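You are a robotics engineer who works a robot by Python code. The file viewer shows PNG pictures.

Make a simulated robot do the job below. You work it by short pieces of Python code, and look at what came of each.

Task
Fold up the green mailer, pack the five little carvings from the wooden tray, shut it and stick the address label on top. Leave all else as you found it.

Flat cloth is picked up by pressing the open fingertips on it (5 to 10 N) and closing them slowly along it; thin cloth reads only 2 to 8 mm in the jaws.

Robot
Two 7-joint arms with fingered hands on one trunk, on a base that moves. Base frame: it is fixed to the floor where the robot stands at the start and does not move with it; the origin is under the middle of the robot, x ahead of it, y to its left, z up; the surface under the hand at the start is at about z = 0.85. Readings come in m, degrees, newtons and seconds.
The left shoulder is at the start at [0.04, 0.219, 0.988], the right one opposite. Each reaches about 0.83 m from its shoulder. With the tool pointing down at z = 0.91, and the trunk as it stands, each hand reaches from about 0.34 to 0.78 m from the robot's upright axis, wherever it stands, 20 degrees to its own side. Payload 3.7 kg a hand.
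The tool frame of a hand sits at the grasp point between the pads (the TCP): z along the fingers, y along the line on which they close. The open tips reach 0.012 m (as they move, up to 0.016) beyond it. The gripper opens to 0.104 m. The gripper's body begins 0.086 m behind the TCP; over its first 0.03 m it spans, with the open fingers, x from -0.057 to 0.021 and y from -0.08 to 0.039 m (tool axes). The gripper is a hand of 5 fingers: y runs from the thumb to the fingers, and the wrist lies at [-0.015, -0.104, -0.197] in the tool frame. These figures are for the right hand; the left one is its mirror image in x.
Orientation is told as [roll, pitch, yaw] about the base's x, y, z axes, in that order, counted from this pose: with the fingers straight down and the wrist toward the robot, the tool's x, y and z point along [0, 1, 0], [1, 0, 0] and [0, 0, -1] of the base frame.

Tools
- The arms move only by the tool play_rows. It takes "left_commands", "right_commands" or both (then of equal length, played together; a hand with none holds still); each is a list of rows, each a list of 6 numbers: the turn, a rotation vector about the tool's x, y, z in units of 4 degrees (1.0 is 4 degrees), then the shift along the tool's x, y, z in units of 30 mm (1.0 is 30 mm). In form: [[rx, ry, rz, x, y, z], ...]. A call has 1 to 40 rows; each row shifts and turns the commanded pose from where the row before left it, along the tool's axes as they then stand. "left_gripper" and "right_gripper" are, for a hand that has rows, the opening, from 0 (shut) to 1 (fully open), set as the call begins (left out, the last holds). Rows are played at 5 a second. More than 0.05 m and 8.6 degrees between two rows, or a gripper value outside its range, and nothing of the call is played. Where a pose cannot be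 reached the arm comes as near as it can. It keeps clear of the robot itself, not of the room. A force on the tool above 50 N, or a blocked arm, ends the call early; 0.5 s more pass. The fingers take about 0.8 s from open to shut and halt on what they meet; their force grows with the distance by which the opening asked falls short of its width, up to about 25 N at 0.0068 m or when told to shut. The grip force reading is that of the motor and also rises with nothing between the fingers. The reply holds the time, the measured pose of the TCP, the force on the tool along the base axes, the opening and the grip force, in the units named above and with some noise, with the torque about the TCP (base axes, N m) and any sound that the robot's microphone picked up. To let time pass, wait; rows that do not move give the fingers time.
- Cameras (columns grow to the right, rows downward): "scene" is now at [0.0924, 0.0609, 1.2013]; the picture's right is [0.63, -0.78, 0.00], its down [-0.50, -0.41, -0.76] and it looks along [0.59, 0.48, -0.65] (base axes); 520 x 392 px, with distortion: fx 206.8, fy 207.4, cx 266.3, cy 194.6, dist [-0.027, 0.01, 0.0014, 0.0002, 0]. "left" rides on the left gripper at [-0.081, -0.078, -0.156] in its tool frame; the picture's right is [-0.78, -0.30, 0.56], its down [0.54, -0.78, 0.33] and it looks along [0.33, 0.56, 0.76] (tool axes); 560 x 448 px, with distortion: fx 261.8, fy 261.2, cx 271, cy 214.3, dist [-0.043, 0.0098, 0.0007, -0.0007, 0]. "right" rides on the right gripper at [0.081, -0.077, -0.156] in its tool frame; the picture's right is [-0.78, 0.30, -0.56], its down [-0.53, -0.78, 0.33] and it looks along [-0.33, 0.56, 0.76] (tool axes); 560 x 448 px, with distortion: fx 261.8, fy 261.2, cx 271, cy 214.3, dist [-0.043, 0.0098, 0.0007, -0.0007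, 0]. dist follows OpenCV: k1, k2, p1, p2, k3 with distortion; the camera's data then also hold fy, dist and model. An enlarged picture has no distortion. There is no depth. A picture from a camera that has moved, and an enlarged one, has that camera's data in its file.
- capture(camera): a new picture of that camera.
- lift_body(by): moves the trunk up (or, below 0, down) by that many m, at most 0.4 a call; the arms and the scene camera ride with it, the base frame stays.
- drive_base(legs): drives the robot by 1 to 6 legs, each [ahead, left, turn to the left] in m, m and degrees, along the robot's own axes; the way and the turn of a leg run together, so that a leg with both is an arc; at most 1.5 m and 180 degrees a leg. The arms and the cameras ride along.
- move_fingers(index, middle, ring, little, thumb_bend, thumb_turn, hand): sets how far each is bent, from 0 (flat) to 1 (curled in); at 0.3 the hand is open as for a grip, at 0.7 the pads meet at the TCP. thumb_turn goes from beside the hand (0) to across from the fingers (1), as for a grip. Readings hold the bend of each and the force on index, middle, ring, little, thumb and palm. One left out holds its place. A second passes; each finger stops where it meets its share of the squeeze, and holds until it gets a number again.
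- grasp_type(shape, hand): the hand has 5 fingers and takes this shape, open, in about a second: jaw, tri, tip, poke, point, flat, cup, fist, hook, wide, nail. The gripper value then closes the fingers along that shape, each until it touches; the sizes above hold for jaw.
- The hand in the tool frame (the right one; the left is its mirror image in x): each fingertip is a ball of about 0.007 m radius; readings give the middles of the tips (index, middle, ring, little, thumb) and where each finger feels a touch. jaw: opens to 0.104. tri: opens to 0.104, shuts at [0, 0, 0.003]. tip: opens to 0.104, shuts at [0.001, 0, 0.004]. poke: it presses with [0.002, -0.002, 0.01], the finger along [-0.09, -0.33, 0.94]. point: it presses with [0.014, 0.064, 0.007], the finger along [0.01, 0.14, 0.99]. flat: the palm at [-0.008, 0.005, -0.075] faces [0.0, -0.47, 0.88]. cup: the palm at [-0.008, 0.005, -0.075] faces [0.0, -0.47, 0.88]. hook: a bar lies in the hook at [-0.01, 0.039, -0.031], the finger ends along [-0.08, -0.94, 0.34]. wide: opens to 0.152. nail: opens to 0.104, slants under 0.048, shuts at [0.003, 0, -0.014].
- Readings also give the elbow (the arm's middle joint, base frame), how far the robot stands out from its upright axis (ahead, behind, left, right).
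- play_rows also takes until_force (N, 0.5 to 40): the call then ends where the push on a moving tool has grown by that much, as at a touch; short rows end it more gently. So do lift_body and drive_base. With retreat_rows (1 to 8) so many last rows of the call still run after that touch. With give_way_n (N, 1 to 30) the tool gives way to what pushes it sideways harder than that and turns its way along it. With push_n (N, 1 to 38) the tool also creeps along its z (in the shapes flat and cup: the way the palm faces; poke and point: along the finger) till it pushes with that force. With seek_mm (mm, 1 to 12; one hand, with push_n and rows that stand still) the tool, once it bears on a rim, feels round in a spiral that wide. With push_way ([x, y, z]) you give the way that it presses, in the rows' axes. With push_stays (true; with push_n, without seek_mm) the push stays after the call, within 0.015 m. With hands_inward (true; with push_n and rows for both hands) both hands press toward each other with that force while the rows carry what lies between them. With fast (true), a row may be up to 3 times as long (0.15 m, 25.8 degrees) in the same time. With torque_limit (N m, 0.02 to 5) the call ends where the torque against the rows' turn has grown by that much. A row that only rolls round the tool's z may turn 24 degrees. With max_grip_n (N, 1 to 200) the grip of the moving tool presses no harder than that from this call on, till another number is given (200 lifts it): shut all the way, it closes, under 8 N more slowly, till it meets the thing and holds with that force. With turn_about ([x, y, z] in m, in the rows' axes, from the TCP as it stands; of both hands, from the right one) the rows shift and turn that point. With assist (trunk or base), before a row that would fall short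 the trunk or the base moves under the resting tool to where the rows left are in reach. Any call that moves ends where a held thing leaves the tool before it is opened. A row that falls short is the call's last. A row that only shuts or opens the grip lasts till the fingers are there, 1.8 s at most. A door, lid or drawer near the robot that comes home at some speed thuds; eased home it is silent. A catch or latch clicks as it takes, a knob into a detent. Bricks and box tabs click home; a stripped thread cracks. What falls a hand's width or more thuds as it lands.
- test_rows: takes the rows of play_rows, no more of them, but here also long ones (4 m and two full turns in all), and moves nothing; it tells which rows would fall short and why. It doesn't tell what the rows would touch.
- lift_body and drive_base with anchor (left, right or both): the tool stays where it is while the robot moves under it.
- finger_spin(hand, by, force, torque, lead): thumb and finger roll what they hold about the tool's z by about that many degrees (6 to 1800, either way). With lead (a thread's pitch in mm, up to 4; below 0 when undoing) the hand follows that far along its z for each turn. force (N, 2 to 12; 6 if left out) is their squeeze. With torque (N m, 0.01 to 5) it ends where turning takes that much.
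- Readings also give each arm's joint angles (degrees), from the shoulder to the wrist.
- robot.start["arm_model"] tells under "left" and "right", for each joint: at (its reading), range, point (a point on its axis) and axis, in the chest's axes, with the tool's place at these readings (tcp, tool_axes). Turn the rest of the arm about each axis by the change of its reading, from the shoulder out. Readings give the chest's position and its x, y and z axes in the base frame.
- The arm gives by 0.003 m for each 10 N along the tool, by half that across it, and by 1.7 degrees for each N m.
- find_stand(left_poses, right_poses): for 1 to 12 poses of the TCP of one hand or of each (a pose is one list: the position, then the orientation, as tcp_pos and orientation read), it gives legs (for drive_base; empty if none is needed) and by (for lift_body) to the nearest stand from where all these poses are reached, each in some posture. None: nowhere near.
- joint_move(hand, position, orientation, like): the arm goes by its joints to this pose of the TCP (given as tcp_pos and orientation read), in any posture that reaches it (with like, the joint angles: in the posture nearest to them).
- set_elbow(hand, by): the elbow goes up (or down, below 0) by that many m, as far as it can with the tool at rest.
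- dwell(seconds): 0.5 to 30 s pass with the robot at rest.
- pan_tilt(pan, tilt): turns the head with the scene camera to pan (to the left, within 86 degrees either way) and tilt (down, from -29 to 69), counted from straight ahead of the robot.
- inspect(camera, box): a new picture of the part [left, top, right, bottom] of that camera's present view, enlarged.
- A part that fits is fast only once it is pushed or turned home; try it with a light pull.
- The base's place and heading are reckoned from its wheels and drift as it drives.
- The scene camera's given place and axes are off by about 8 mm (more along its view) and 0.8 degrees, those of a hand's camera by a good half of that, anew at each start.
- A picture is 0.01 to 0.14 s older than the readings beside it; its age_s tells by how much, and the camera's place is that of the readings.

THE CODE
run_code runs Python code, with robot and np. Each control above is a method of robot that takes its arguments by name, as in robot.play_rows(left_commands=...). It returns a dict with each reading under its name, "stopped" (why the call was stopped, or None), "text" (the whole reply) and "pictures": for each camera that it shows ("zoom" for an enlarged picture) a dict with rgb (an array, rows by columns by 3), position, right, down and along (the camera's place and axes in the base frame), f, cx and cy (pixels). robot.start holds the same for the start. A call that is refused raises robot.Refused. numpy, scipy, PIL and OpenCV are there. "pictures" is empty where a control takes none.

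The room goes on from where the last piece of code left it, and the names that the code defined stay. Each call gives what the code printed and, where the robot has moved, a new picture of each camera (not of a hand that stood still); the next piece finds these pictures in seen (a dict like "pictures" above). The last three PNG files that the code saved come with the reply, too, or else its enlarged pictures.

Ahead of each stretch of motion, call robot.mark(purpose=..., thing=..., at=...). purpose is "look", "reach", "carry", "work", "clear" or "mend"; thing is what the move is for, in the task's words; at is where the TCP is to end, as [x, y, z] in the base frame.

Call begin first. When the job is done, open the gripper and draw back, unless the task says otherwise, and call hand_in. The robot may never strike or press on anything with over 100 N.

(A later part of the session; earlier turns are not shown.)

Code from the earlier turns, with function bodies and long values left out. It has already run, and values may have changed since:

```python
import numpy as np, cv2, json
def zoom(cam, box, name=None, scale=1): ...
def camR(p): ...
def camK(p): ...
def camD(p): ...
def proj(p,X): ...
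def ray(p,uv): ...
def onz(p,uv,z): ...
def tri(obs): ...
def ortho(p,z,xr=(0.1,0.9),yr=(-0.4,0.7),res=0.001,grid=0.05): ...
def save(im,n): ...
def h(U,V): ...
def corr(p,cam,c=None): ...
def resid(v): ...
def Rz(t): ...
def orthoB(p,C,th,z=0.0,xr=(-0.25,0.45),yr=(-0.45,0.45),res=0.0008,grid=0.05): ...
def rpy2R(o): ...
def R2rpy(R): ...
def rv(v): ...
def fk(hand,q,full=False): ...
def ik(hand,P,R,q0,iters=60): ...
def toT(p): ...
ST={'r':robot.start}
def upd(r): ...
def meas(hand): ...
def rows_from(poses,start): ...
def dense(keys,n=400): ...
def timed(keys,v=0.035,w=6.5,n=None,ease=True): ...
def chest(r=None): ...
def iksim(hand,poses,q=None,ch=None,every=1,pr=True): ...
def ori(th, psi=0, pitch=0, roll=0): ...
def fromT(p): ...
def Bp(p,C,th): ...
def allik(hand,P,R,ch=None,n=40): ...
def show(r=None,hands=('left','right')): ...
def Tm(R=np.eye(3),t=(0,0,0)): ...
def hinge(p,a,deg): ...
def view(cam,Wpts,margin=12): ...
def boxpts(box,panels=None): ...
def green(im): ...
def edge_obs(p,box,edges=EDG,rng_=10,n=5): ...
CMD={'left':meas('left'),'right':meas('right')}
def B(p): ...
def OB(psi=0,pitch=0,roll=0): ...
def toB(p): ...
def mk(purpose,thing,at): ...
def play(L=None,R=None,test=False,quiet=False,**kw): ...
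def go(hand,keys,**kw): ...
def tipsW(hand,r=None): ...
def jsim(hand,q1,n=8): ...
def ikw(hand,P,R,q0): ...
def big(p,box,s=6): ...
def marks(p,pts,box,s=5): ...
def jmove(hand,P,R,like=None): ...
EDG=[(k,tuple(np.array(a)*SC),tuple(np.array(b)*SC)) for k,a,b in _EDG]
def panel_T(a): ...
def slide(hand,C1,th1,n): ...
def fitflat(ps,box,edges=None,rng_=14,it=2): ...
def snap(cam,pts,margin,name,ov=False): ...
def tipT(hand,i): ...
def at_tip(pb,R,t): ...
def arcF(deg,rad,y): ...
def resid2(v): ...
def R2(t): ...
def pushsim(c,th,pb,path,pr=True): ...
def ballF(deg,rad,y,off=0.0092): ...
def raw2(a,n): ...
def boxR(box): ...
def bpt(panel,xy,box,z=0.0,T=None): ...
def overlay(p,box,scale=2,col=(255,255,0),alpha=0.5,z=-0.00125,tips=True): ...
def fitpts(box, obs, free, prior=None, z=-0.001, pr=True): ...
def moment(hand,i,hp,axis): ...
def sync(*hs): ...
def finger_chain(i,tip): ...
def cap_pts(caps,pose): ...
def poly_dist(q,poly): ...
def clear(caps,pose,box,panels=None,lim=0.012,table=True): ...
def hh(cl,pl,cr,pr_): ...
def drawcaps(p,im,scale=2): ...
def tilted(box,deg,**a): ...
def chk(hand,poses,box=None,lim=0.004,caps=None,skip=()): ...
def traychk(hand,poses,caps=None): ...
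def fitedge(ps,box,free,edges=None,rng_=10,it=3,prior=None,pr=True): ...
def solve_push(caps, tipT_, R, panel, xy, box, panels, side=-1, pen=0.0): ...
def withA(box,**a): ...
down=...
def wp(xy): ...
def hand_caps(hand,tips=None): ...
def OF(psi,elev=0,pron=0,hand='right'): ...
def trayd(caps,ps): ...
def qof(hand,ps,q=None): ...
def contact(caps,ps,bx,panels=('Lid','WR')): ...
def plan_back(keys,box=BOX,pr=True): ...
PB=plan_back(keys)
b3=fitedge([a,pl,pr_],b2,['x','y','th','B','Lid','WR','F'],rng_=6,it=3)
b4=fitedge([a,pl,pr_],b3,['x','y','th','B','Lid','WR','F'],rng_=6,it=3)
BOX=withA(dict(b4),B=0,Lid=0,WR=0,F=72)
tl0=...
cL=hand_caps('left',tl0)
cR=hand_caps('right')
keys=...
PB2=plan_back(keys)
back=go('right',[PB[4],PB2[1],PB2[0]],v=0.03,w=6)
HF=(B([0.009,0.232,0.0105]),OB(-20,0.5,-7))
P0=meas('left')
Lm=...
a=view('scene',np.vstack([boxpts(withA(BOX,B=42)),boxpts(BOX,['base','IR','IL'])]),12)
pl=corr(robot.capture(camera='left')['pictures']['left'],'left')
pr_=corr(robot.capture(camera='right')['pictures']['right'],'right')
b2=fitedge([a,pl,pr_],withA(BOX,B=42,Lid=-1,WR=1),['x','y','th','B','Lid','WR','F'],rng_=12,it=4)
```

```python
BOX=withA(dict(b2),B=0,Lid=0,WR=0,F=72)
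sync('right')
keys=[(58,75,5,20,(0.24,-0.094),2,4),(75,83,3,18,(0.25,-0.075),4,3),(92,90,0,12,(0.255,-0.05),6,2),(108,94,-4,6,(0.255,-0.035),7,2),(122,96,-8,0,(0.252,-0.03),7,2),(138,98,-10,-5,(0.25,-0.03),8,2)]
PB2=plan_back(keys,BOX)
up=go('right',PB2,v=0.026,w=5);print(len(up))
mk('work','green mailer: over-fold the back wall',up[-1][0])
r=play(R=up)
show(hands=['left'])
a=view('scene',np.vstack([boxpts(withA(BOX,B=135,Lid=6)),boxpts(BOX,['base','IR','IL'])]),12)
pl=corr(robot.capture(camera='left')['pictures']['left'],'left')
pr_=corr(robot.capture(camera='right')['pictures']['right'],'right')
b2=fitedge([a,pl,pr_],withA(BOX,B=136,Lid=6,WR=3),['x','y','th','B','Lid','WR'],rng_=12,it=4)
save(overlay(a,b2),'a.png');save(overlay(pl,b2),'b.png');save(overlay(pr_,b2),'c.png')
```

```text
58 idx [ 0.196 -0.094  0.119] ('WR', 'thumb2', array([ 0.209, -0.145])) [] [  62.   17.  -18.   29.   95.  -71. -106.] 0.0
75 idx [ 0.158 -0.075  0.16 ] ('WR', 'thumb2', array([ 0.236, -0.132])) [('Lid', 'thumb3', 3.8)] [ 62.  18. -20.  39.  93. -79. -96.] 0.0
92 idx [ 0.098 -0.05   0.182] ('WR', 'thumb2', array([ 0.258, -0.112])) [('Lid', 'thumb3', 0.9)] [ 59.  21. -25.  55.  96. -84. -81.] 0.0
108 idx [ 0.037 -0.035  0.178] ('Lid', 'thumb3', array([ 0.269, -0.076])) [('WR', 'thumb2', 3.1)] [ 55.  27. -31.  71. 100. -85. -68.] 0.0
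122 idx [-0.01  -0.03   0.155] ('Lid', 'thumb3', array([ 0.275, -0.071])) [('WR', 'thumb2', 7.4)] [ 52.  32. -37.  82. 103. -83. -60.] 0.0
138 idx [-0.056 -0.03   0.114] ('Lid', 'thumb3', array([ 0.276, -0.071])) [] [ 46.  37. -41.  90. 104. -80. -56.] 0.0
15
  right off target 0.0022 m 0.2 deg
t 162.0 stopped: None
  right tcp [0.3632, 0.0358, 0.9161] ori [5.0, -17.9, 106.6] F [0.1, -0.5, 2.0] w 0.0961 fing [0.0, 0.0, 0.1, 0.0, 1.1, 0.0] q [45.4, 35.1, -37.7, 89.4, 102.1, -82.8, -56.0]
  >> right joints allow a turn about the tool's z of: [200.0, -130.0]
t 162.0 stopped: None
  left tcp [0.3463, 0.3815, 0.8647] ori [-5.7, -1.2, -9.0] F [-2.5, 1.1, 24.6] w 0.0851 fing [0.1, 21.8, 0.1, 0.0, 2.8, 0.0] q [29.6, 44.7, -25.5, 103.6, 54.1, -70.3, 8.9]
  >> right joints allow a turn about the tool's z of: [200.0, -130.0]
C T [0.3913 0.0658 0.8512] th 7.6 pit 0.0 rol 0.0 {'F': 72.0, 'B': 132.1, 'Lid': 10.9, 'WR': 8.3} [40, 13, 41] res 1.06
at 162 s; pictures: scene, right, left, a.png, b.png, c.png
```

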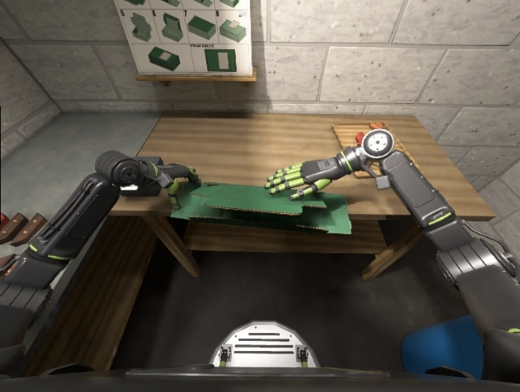

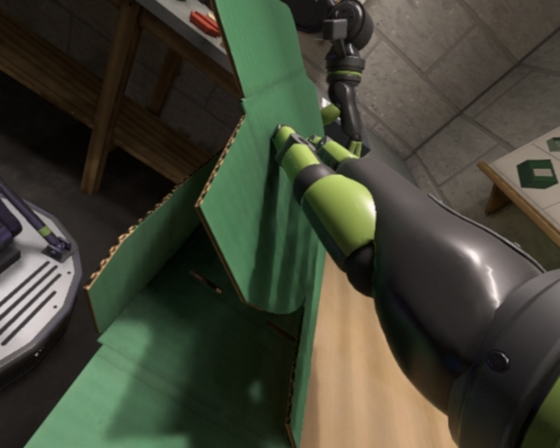

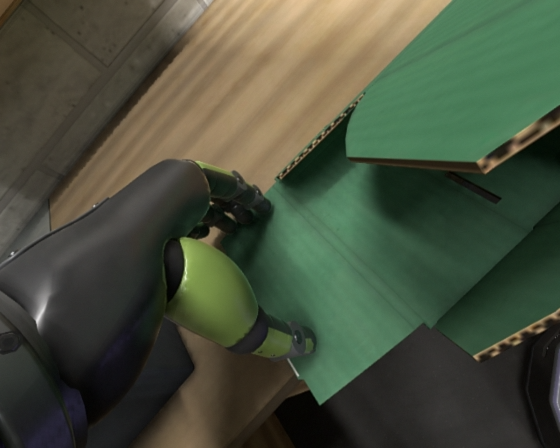

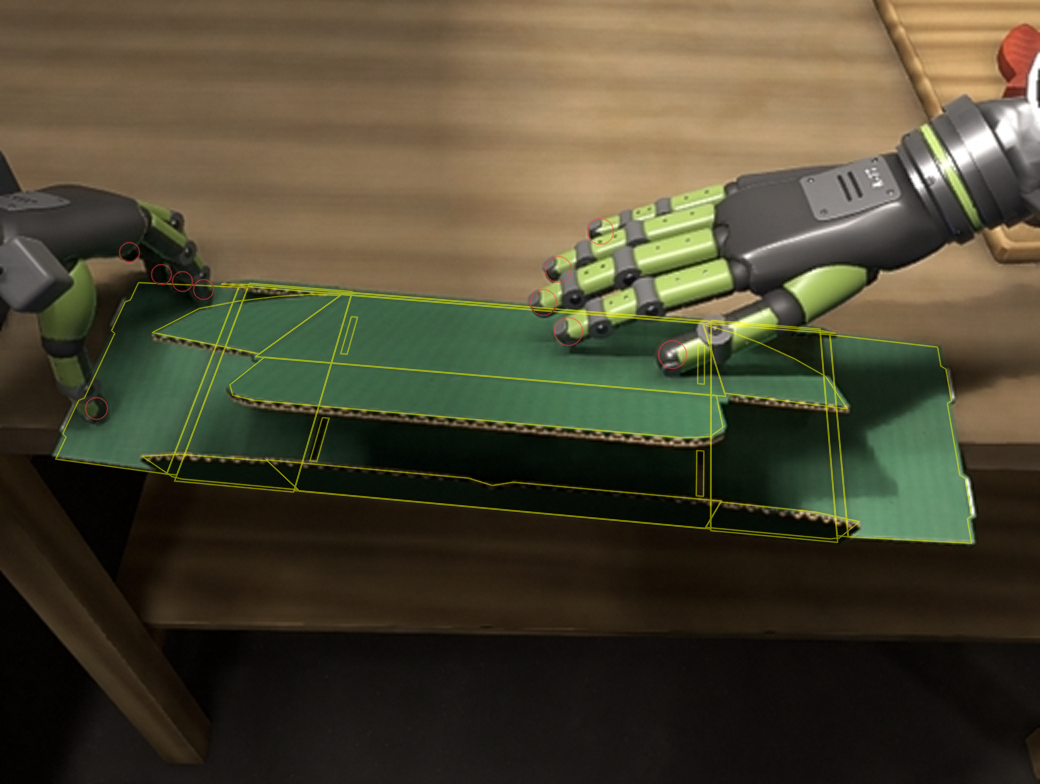

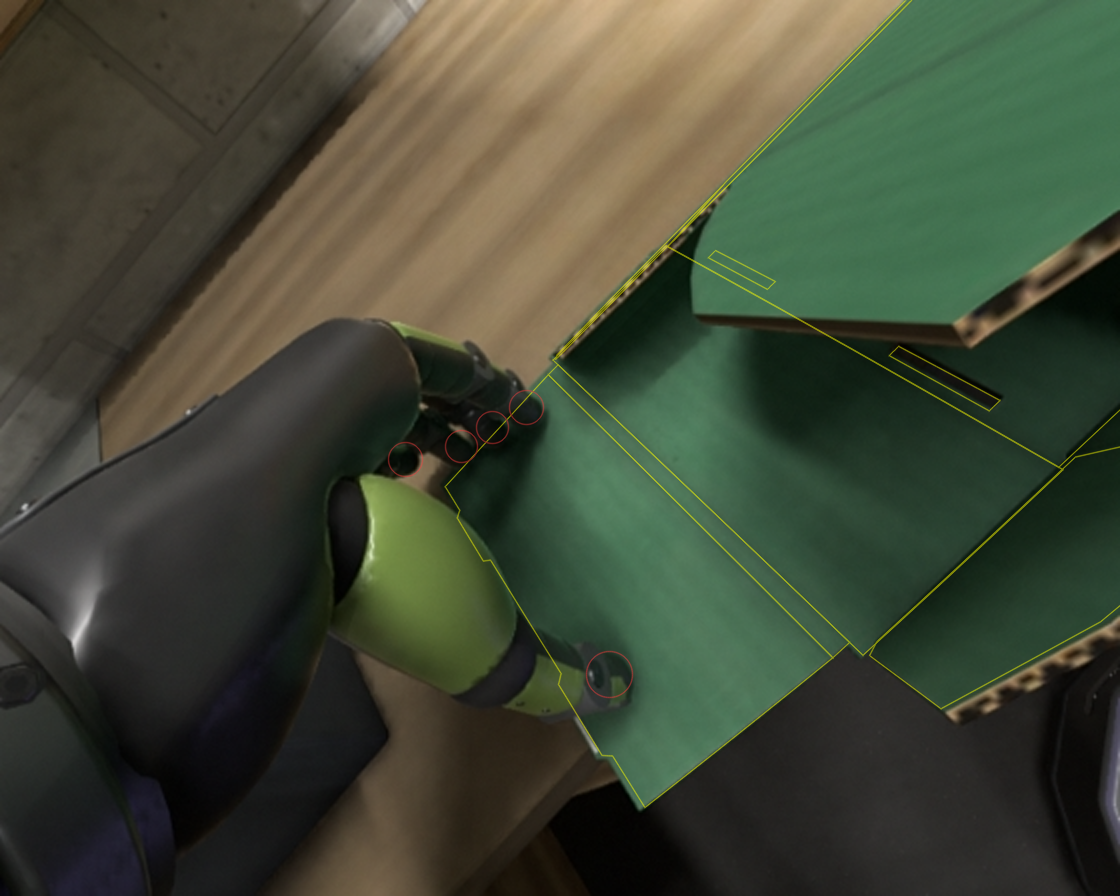

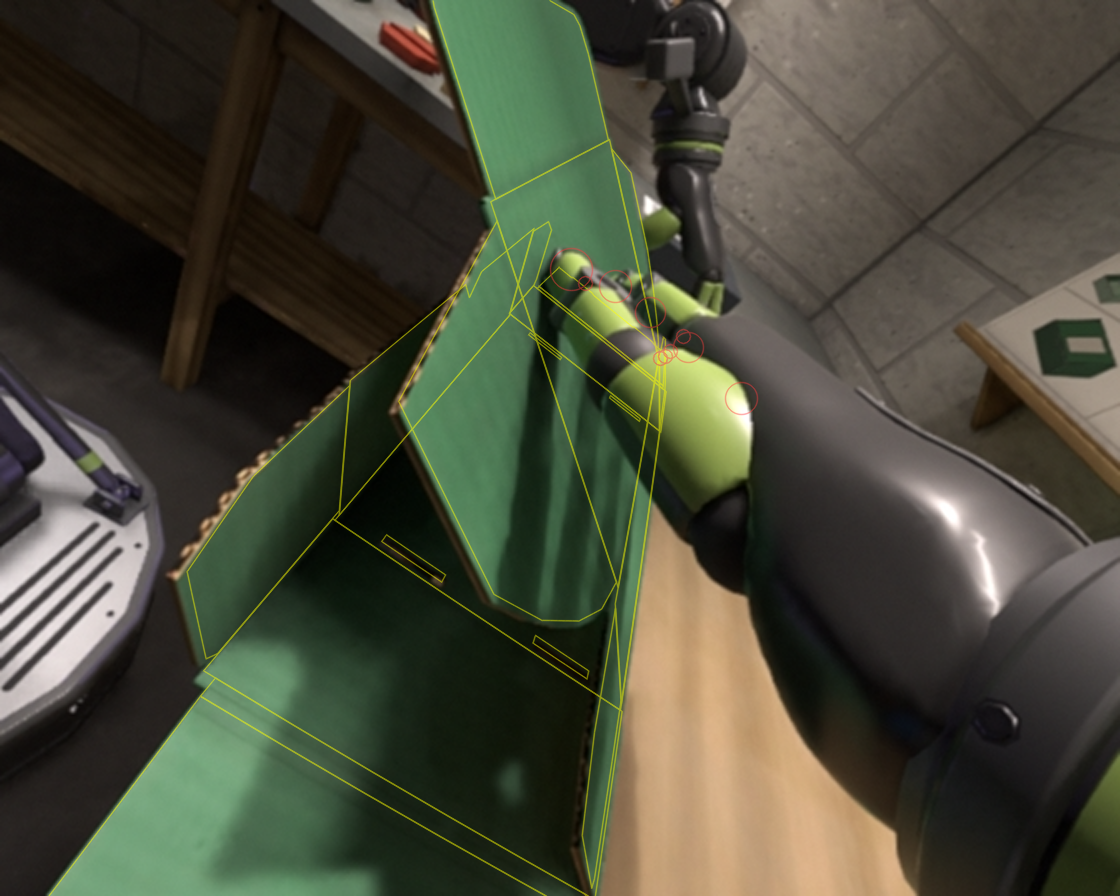

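```python
b2=fitedge([a,pl,pr_],b2,['x','y','th','B','Lid','WR','F'],rng_=6,it=3)
BOX=withA(dict(b2),B=63,Lid=-1,WR=0,F=72)
sync('right')
tr=np.array([[0.0123,0.0932,-0.0213],[-0.0114,0.106,-0.0197],[-0.0323,0.0978,-0.0242],[-0.0537,0.0733,-0.0341],[0.0399,0.0577,-0.047]])
cR=hand_caps('right',tr);cF=[c for c in cR if c[0].startswith(('index','middle','ring','little'))]
def plan_panel(hand,caps,cf,tips,panel,keys,box,pr=True,lim=0.008,q=None,fl=True):
    # keys: (angles dict, R, tip index, in-plane xy of that tip)
    out=[]
    for an,R_,ti,xy in keys:
        bx=withA(box,**an)
        ps=solve_push(cf,tips[ti],R_,panel,xy,bx,[panel])
        out.append(ps);q,e=qof(hand,ps,q)
        if pr: print(an,'tip',np.round(toB(ps[0]+R_@tips[ti]),3),contact(cf,ps,bx,[panel])[1:],[x for x in clear(caps,ps,bx,lim=lim) if not(x[0]==panel and x[2]>-0.3)],np.round(q),'%.3f'%e,'tray %.3f'%trayd(caps,ps))
    return out
kBR=[(dict(B=63,BR=0),OF(92,-30,0),0,(0.105,-0.170)),
     (dict(B=73,BR=25),OF(90,-30,0),0,(0.105,-0.170)),
     (dict(B=72,BR=50),OF(86,-29,0),0,(0.106,-0.174)),
     (dict(B=67,BR=75),OF(78,-27,0),1,(0.106,-0.168)),
     (dict(B=62,BR=100),OF(68,-25,0),1,(0.106,-0.170)),
     (dict(B=59,BR=120),OF(60,-24,0),1,(0.106,-0.171)),
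     (dict(B=57,BR=138),OF(54,-24,0),1,(0.106,-0.172))]
PBR=plan_panel('right',cR,cF,tr,'BR',kBR,BOX)
print()
kFR=[(dict(BR=68,F=72,FR=0),OF(40,-24,0),1,(-0.105,-0.166)),
     (dict(BR=68,F=82,FR=25),OF(48,-24,0),1,(-0.105,-0.168)),
     (dict(BR=68,F=81,FR=50),OF(58,-24,0),1,(-0.105,-0.172)),
     (dict(BR=68,F=76,FR=75),OF(68,-24,0),1,(-0.105,-0.176)),
     (dict(BR=68,F=71,FR=100),OF(76,-24,0),0,(-0.105,-0.162)),
     (dict(BR=68,F=68,FR=120),OF(80,-24,0),0,(-0.105,-0.168)),
     (dict(BR=68,F=66,FR=138),OF(84,-24,0),0,(-0.105,-0.172))]
PFR=plan_panel('right',cR,cF,tr,'FR',kFR,BOX)
```

```text
C T [0.3915 0.066  0.8512] th 7.6 pit 0.0 rol 0.0 {'F': 71.1, 'B': 132.9, 'Lid': 9.8, 'WR': 8.0} [40, 15, 38] res 0.86
{'B': 63, 'BR': 0} tip [ 0.102 -0.17   0.018] ('index2', array([ 0.121, -0.19 ])) [] [ 61.  33. -46.  51.  89. -87. -79.] 0.000 tray 0.062
{'B': 73, 'BR': 25} tip [ 0.069 -0.168  0.031] ('index3', array([ 0.105, -0.17 ])) [] [ 56.  41. -47.  68.  92. -84. -68.] 0.000 tray 0.078
{'B': 72, 'BR': 50} tip [ 0.047 -0.159  0.04 ] ('index3', array([ 0.106, -0.174])) [] [ 53.  47. -47.  81.  94. -79. -59.] 0.000 tray 0.096
{'B': 67, 'BR': 75} tip [ 0.042 -0.137  0.046] ('middle3', array([ 0.106, -0.168])) [] [ 46.  54. -46.  98.  92. -69. -43.] 0.000 tray 0.128
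{'B': 62, 'BR': 100} tip [ 0.041 -0.113  0.052] ('middle3', array([ 0.106, -0.17 ])) [] [ 43.  56. -47. 108.  83. -61. -24.] 0.000 tray 0.153
{'B': 59, 'BR': 120} tip [ 0.046 -0.094  0.052] ('middle3', array([ 0.106, -0.171])) [] [ 42.  55. -50. 114.  71. -58.  -7.] 0.000 tray 0.169
{'B': 57, 'BR': 138} tip [ 0.055 -0.078  0.048] ('middle3', array([ 0.106, -0.172])) [] [ 43.  51. -52. 116.  61. -59.   5.] 0.000 tray 0.180

{'BR': 68, 'F': 72, 'FR': 0} tip [-0.1   -0.166  0.021] ('ring3', array([-0.107, -0.187])) [] [  1.  81. -42. 142.  21. -47.  47.] 0.074 tray 0.253
{'BR': 68, 'F': 82, 'FR': 25} tip [-0.065 -0.167  0.03 ] ('middle3', array([-0.105, -0.168])) [] [ 13.  81. -42. 141.  46. -41.  24.] 0.000 tray 0.214
{'BR': 68, 'F': 81, 'FR': 50} tip [-0.042 -0.158  0.034] ('middle3', array([-0.105, -0.172])) [] [ 23.  77. -44. 131.  70. -42.  -4.] 0.000 tray 0.189
{'BR': 68, 'F': 76, 'FR': 75} tip [-0.028 -0.139  0.041] ('middle3', array([-0.105, -0.176])) [] [ 30.  69. -44. 122.  84. -51. -23.] 0.000 tray 0.183
{'BR': 68, 'F': 71, 'FR': 100} tip [-0.04  -0.117  0.042] ('middle3', array([-0.096, -0.187])) [('BR', 'little3', 6.0)] [ 37.  60. -45. 113.  88. -60. -33.] 0.000 tray 0.179
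{'BR': 68, 'F': 68, 'FR': 120} tip [-0.04  -0.095  0.045] ('index3', array([-0.105, -0.168])) [('BR', 'little3', 7.1)] [ 40.  55. -47. 110.  88. -63. -35.] 0.000 tray 0.189
{'BR': 68, 'F': 66, 'FR': 138} tip [-0.047 -0.078  0.043] ('index3', array([-0.105, -0.172])) [] [ 43.  52. -49. 109.  88. -65. -37.] 0.000 tray 0.199
at 162 s; pictures: scene
```

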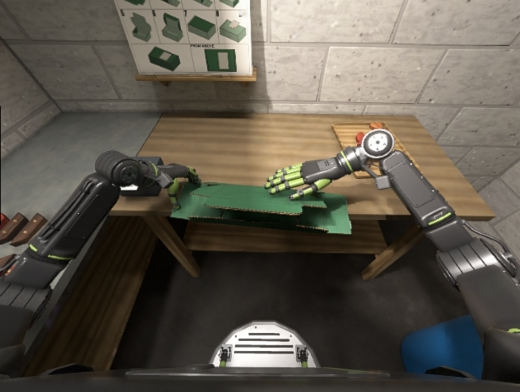

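```python
keys=[(122,96,-8,0,(0.252,-0.03),6,2),(108,94,-4,4,(0.25,-0.04),5,2),(92,90,-2,8,(0.245,-0.06),3,2),(75,85,-4,10,(0.235,-0.085),1,1),(58,80,-8,10,(0.225,-0.105),0,0)]
PB3=plan_back(keys,BOX)
ret=go('right',PB3,v=0.035,w=6.5)
apBR=(PBR[0][0]+Rz(BOX['th'])@np.array([0.014,0,0.002]),PBR[0][1])
Rg=timed([ret[-1],at_tip((0.165,-0.165,0.06),OF(86,-20,5),tr[0]),apBR],v=0.03,w=6)
chk('right',Rg,BOX,lim=0.005,caps=cR);traychk('right',ret+Rg,cR);iksim('right',ret+Rg,every=4)
HL=(B([-0.012,0.024,0.017]),OB(-42,-6,-4))
sync('left');P0=meas('left')
Lm=go('left',[(P0[0]+[0,0,0.016],P0[1]),(B([0.0,0.13,0.04]),OB(-31,-3,-5)),(HL[0]+[0,0,0.018],HL[1]),(HL[0]+[0,0,0.001],HL[1])],v=0.033,w=6)
chk('left',Lm[1:-1],BOX,lim=0.006,caps=cL);print(np.round(toB(tl0@HL[1].T+HL[0]),3))
print(len(ret),len(Rg),len(Lm),[hh(cL,HL,cR,p) for p in (PBR[-1],PFR[-1])])
```

```text
122 idx [-0.005 -0.03   0.158] ('Lid', 'thumb3', array([ 0.278, -0.073])) [('WR', 'thumb2', 7.9)] [ 51.  35. -38.  88. 102. -78. -54.] 0.0
108 idx [ 0.047 -0.04   0.176] ('Lid', 'thumb3', array([ 0.266, -0.082])) [('WR', 'thumb2', 2.2)] [ 55.  31. -36.  76. 104. -79. -63.] 0.0
92 idx [ 0.108 -0.06   0.171] ('Lid', 'thumb3', array([ 0.249, -0.1  ])) [] [ 58.  27. -33.  61. 102. -79. -74.] 0.0
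75 idx [ 0.163 -0.085  0.141] ('WR', 'thumb2', array([ 0.23 , -0.144])) [] [ 63.  23. -31.  43.  96. -79. -85.] 0.0
58 idx [ 0.2   -0.105  0.097] ('WR', 'thumb2', array([ 0.211, -0.167])) [] [ 67.  19. -28.  27.  89. -77. -93.] 0.0
right near: clear
tray (0.0623, 15, 'palm')
0 [ 47.  35. -38.  90. 102. -81. -54.] err 0.000 elbow [ 0.23 -0.3   1.  ]
4 [ 57.  29. -35.  68. 103. -79. -70.] err 0.000 elbow [ 0.26 -0.26  1.02]
8 [ 66.  21. -32.  32.  94. -77. -90.] err 0.000 elbow [ 0.29 -0.21  1.06]
12 [ 70.  22. -32.  23.  85. -86. -95.] err 0.000 elbow [ 0.3  -0.22  1.08]
15 [ 62.  28. -39.  43.  82. -90. -82.] err 0.000 elbow [ 0.28 -0.25  1.04]
left near: clear
[[ 0.02  -0.013  0.008]
 [ 0.031 -0.001  0.007]
 [ 0.043  0.01   0.009]
 [ 0.056  0.023  0.024]
 [-0.05   0.058  0.021]]
10 6 10 [('index1', 'index3', 43.5), ('index1', 'ring3', 53.0)]
at 162 s; pictures: scene
```

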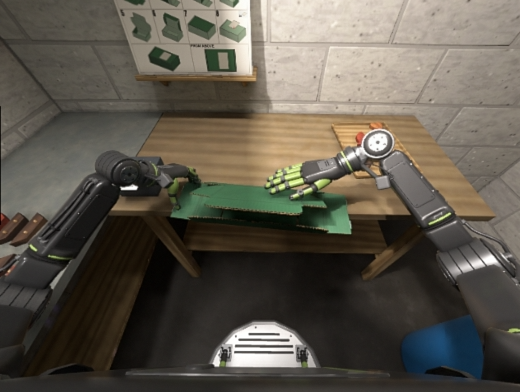

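```python
mk('clear','green mailer: let the back wall come to rest',ret[-1][0])
r=play(R=ret)
def fitall(box,free,pan=None,rng_=12,ov=True,cams=('left','right')):
    global a,pl,pr_
    a=view('scene',boxpts(box,pan),12)
    pl=corr(robot.capture(camera='left')['pictures']['left'],'left')
    pr_=corr(robot.capture(camera='right')['pictures']['right'],'right')
    ps=[a]+[{'left':pl,'right':pr_}[c] for c in cams]
    b=fitedge(ps,box,free,rng_=rng_,it=4,pr=False);b=fitedge(ps,b,free,rng_=5,it=2)
    if ov: save(overlay(a,b),'a.png');save(overlay(pl,b),'b.png');save(overlay(pr_,b),'c.png')
    return b
b2=fitall(withA(BOX,B=63),['x','y','th','B','Lid','WR','F'])
```

```text
right off target 0.0023 m 0.3 deg
t 165.3 stopped: None
  right tcp [0.6001, -0.0062, 0.9005] ori [-10.5, -19.8, 92.7] F [-0.5, -0.8, 0.3] w 0.0961 fing [0.1, 0.0, 0.0, 0.1, 0.1, 0.0] q [67.7, 20.2, -32.7, 26.8, 94.0, -76.7, -92.9]
  >> right joints allow a turn about the tool's z of: [190.0, 0.0]
C T [0.3912 0.0646 0.8512] th 7.6 pit 0.0 rol 0.0 {'F': 65.1, 'B': 61.4, 'Lid': 0.6, 'WR': 4.9} [62, 22, 30] res 0.36
at 165 s; pictures: scene, right, a.png, b.png, c.png
```

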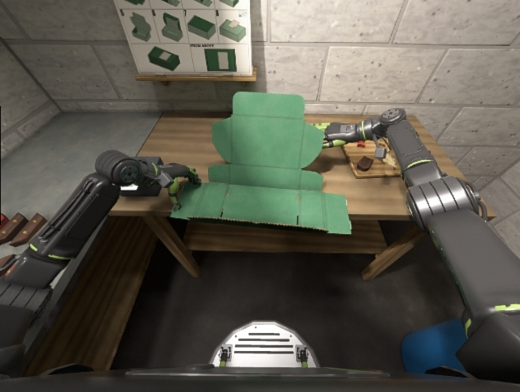

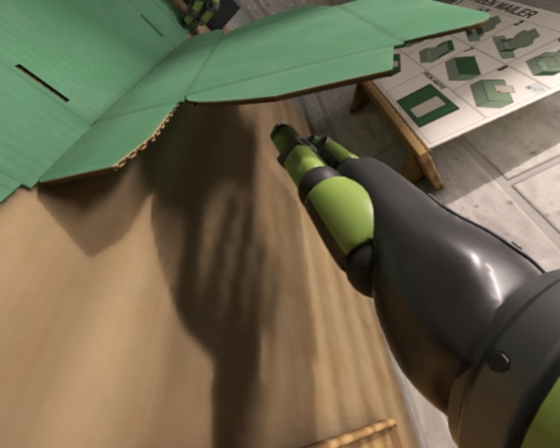

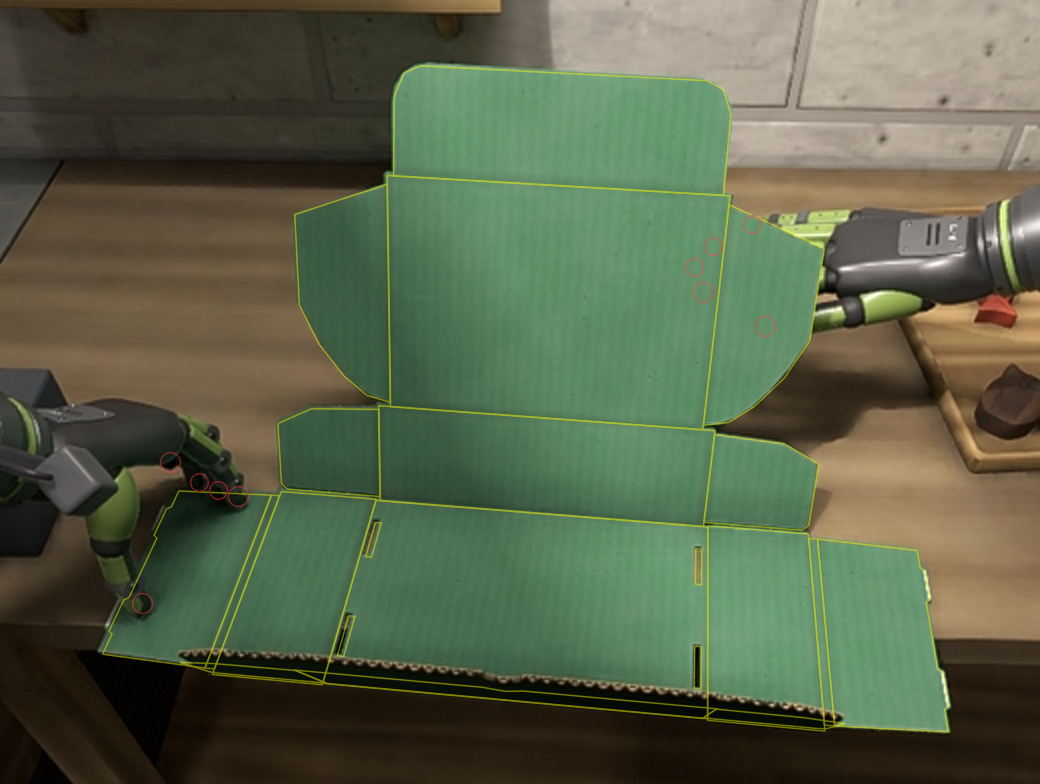

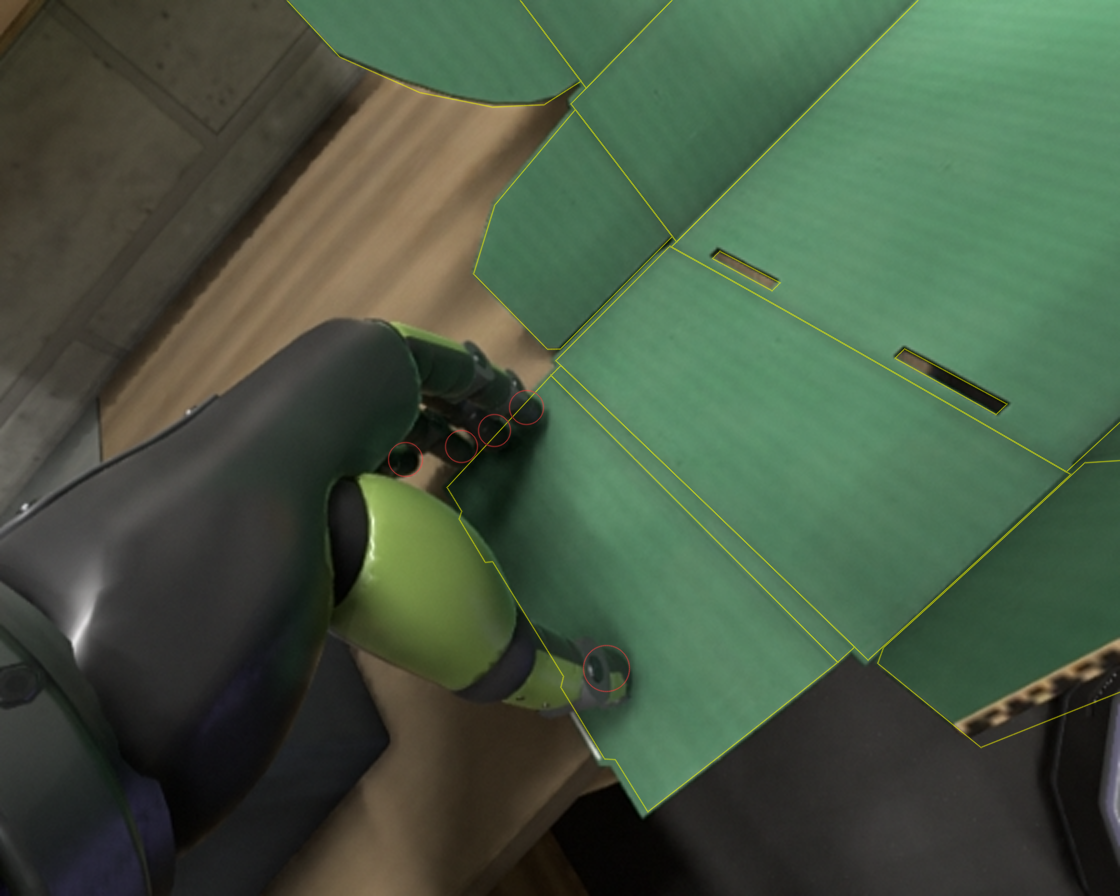

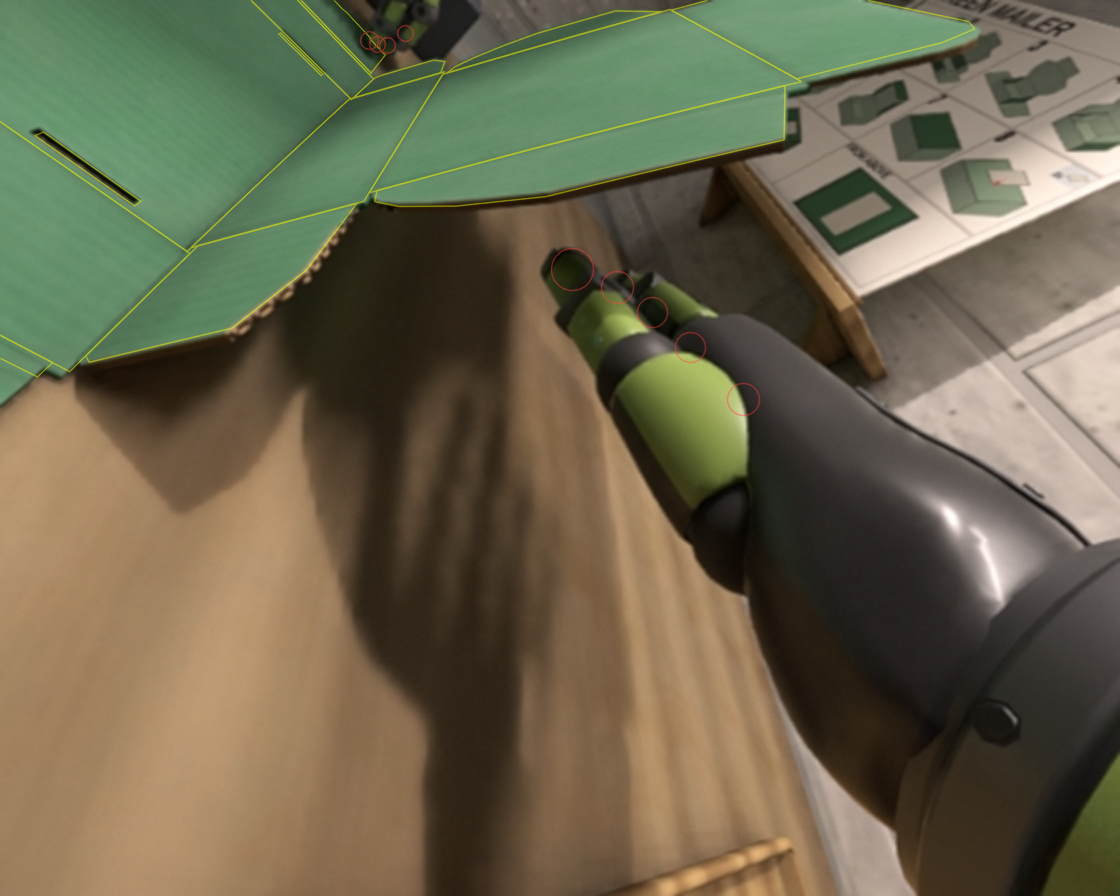

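```python
BOX=withA(dict(b2),B=61.5,Lid=0,WR=5,F=71.5)
kBR=[(dict(B=61.5,BR=0),OF(92,-30,0),0,(0.107,-0.170)),
     (dict(B=72,BR=25),OF(90,-30,0),0,(0.105,-0.170)),
     (dict(B=71,BR=50),OF(86,-29,0),0,(0.106,-0.174)),
     (dict(B=66,BR=75),OF(78,-27,0),1,(0.106,-0.168)),
     (dict(B=61,BR=100),OF(68,-25,0),1,(0.106,-0.170)),
     (dict(B=58,BR=120),OF(60,-24,0),1,(0.106,-0.171)),
     (dict(B=56,BR=139),OF(54,-24,0),1,(0.106,-0.172))]
PBR=plan_panel('right',cR,cF,tr,'BR',kBR,BOX,pr=False)
apBR=(PBR[0][0]+Rz(BOX['th'])@np.array([0.012,0,0.002]),PBR[0][1])
Rg=go('right',[at_tip((0.165,-0.165,0.06),OF(86,-20,5),tr[0]),apBR],n=10)
HL=(B([-0.012,0.024,0.017]),OB(-42,-6,-4))
sync('left');P0=meas('left')
Lm=go('left',[(P0[0]+[0,0,0.016],P0[1]),(B([0.0,0.13,0.04]),OB(-31,-3,-5)),(HL[0]+[0,0,0.018],HL[1]),(HL[0]+[0,0,0.001],HL[1])],n=10)
chk('right',Rg,BOX,lim=0.005,caps=cR)
mk('reach','green mailer: hold the base, fingers behind the back right ear',apBR[0])
r=play(L=Lm,R=Rg)
r=play(L=[CMD['left']]*3,push_n=20,push_way=down(HL[1]),push_stays=True)
b2=fitall(BOX,['x','y','th','B'])
print(np.round(toB(tipsW('right')),3))
```

```text
right near: clear
  left off target 0.0043 m 3.0 deg
  right off target 0.0010 m 0.4 deg
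t 168.5 stopped: None
  left tcp [0.3526, 0.1727, 0.8732] ori [-6.2, 8.1, -34.7] F [0.9, 0.7, 2.8] w 0.0872 fing [0.1, 2.4, 0.2, 0.1, 0.0, 0.0] q [46.2, 21.4, -45.3, 100.2, 52.7, -86.5, 7.7]
  right tcp [0.5318, -0.0913, 0.8542] ori [0.0, 1.8, 99.3] F [-0.8, -0.1, 0.0] w 0.0961 fing [0.1, 0.0, 0.0, 0.1, 0.0, 0.0] q [62.8, 31.1, -45.0, 46.7, 87.5, -87.9, -80.6]
  >> left joints allow a turn about the tool's z of: [110.0, -180.0]
  >> right joints allow a turn about the tool's z of: [210.0, -20.0]
  left off target 0.0043 m 1.6 deg
t 169.6 stopped: None
  left tcp [0.3535, 0.1738, 0.8691] ori [-5.7, 6.6, -34.8] F [-0.9, 0.1, 14.8] w 0.0853 fing [0.0, 15.1, 0.0, 0.0, 0.0, 0.0] q [45.3, 21.7, -45.3, 100.4, 51.9, -84.5, 7.0]
  >> left joints allow a turn about the tool's z of: [110.0, -180.0]
C T [0.3908 0.0651 0.8512] th 7.6 pit 0.0 rol 0.0 {'F': 71.5, 'B': 61.0, 'WR': 5.0} [56, 25, 19] res 0.39
[[ 0.117 -0.166  0.024]
 [ 0.14  -0.156  0.019]
 [ 0.161 -0.163  0.025]
 [ 0.184 -0.183  0.038]
 [ 0.09  -0.207  0.049]]
at 170 s; pictures: scene, right, left, a.png, b.png, c.png
```

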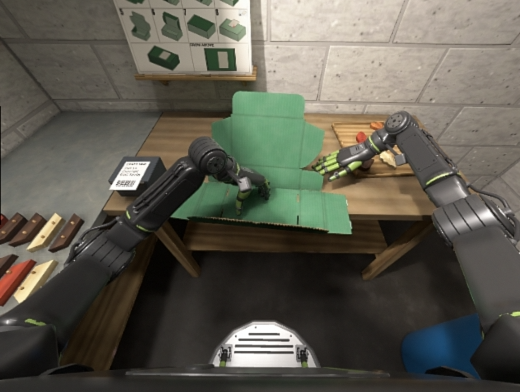

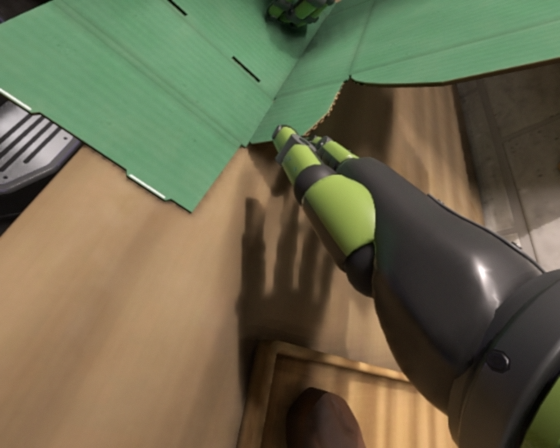

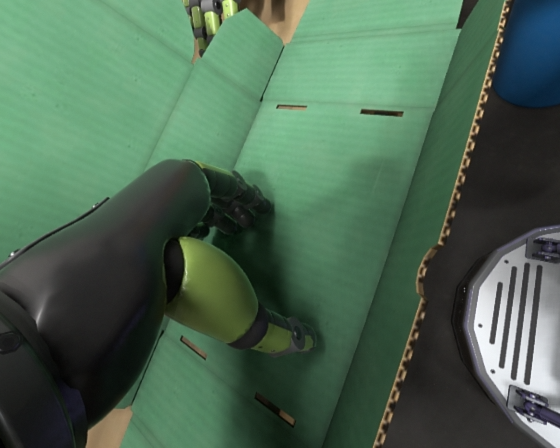

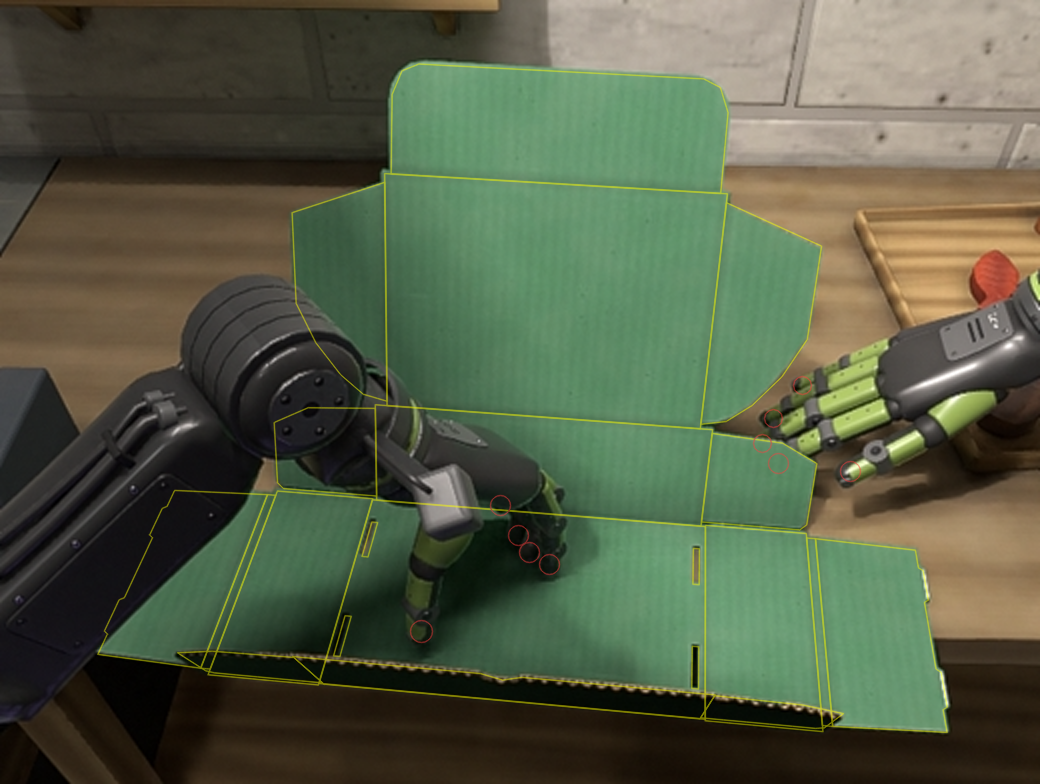

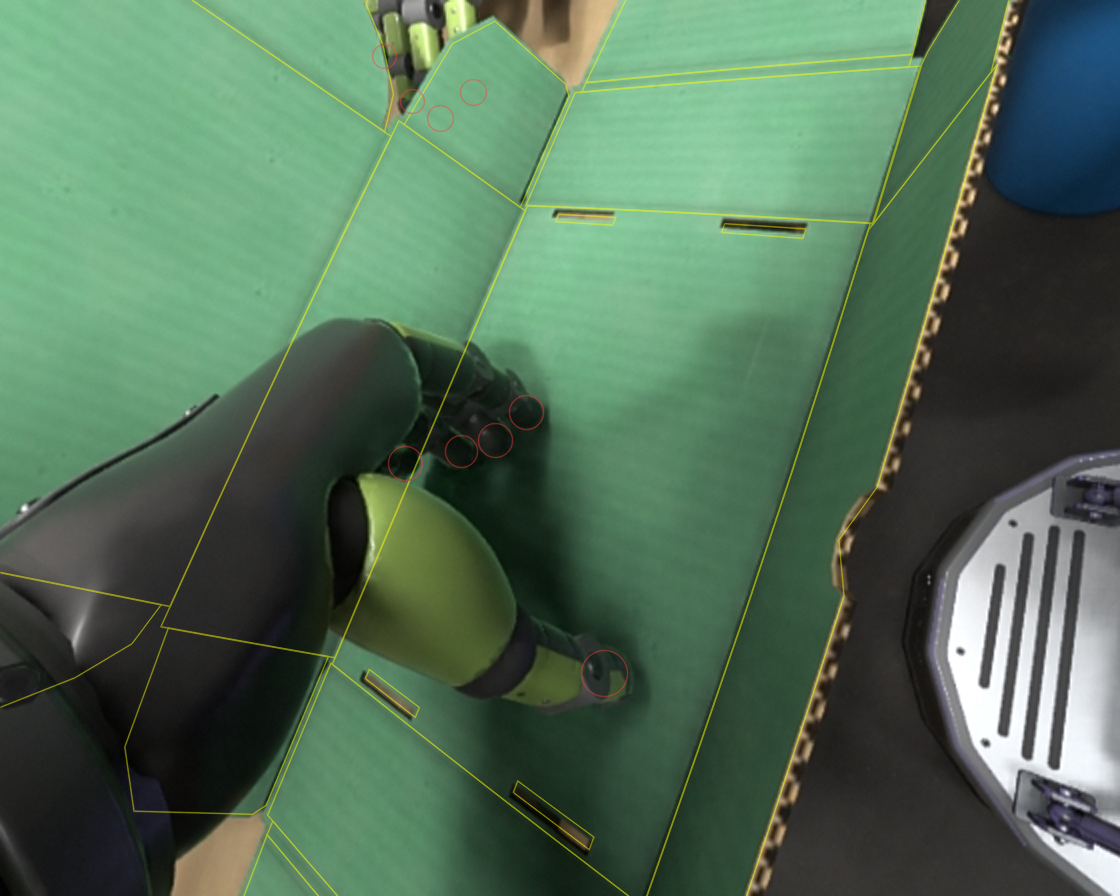

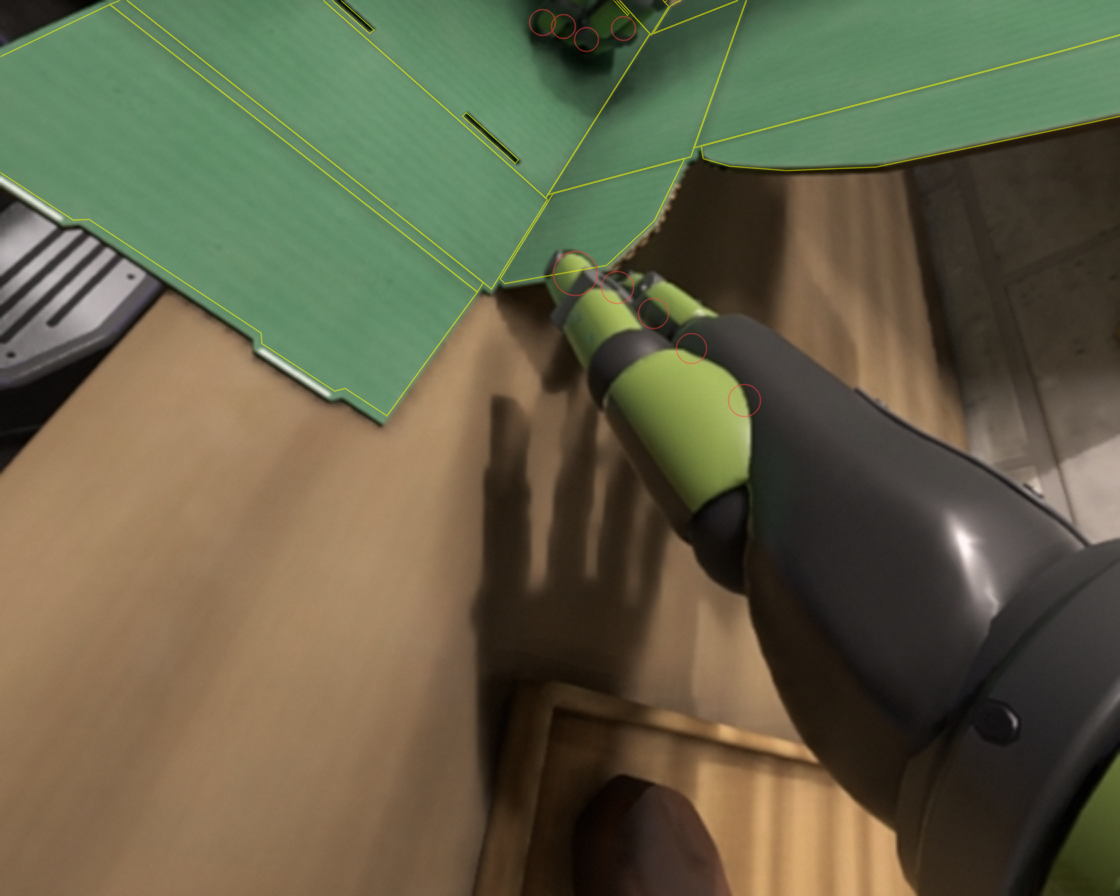

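```python
BOX=withA(dict(b2),B=61.5,Lid=0,WR=5,F=71.5)
PBR=plan_panel('right',cR,cF,tr,'BR',kBR,BOX,pr=False)
sync('right')
Rg=go('right',PBR,v=0.016,w=5);print(len(Rg))
mk('work','green mailer: fold the back right ear in',Rg[-1][0])
r=play(R=Rg);show(hands=['left'])
print(EDG if len(str(EDG))<1500 else len(EDG))
b2=fitall(withA(BOX,B=57,BR=134),['x','y','th','B','BR'])
```

```text
15
  right off target 0.0031 m 0.4 deg
t 173.9 stopped: None
  right tcp [0.3697, -0.0042, 0.8709] ori [0.1, -4.2, 61.9] F [0.3, -0.6, 0.2] w 0.0 fing [0.0, 0.7, 0.0, 0.0, 0.0, 0.0] q [34.8, 47.0, -41.2, 116.3, 59.3, -65.1, 0.6]
  >> right joints allow a turn about the tool's z of: [80.0, -190.0]
t 173.9 stopped: None
  left tcp [0.3526, 0.1728, 0.8715] ori [-5.6, 6.0, -34.7] F [-6.7, 2.9, 20.7] w 0.0868 fing [0.1, 20.6, 0.1, 0.0, 0.1, 0.1] q [44.8, 22.0, -45.2, 100.7, 51.6, -83.8, 6.8]
  >> right joints allow a turn about the tool's z of: [80.0, -190.0]
21
C T [0.391  0.0604 0.8512] th 7.5 pit 0.0 rol 0.0 {'F': 71.5, 'B': 57.5, 'BR': 134.0, 'WR': 5.0} [31, 13, 34] res 0.50
at 174 s; pictures: scene, right, a.png, b.png, c.png
```

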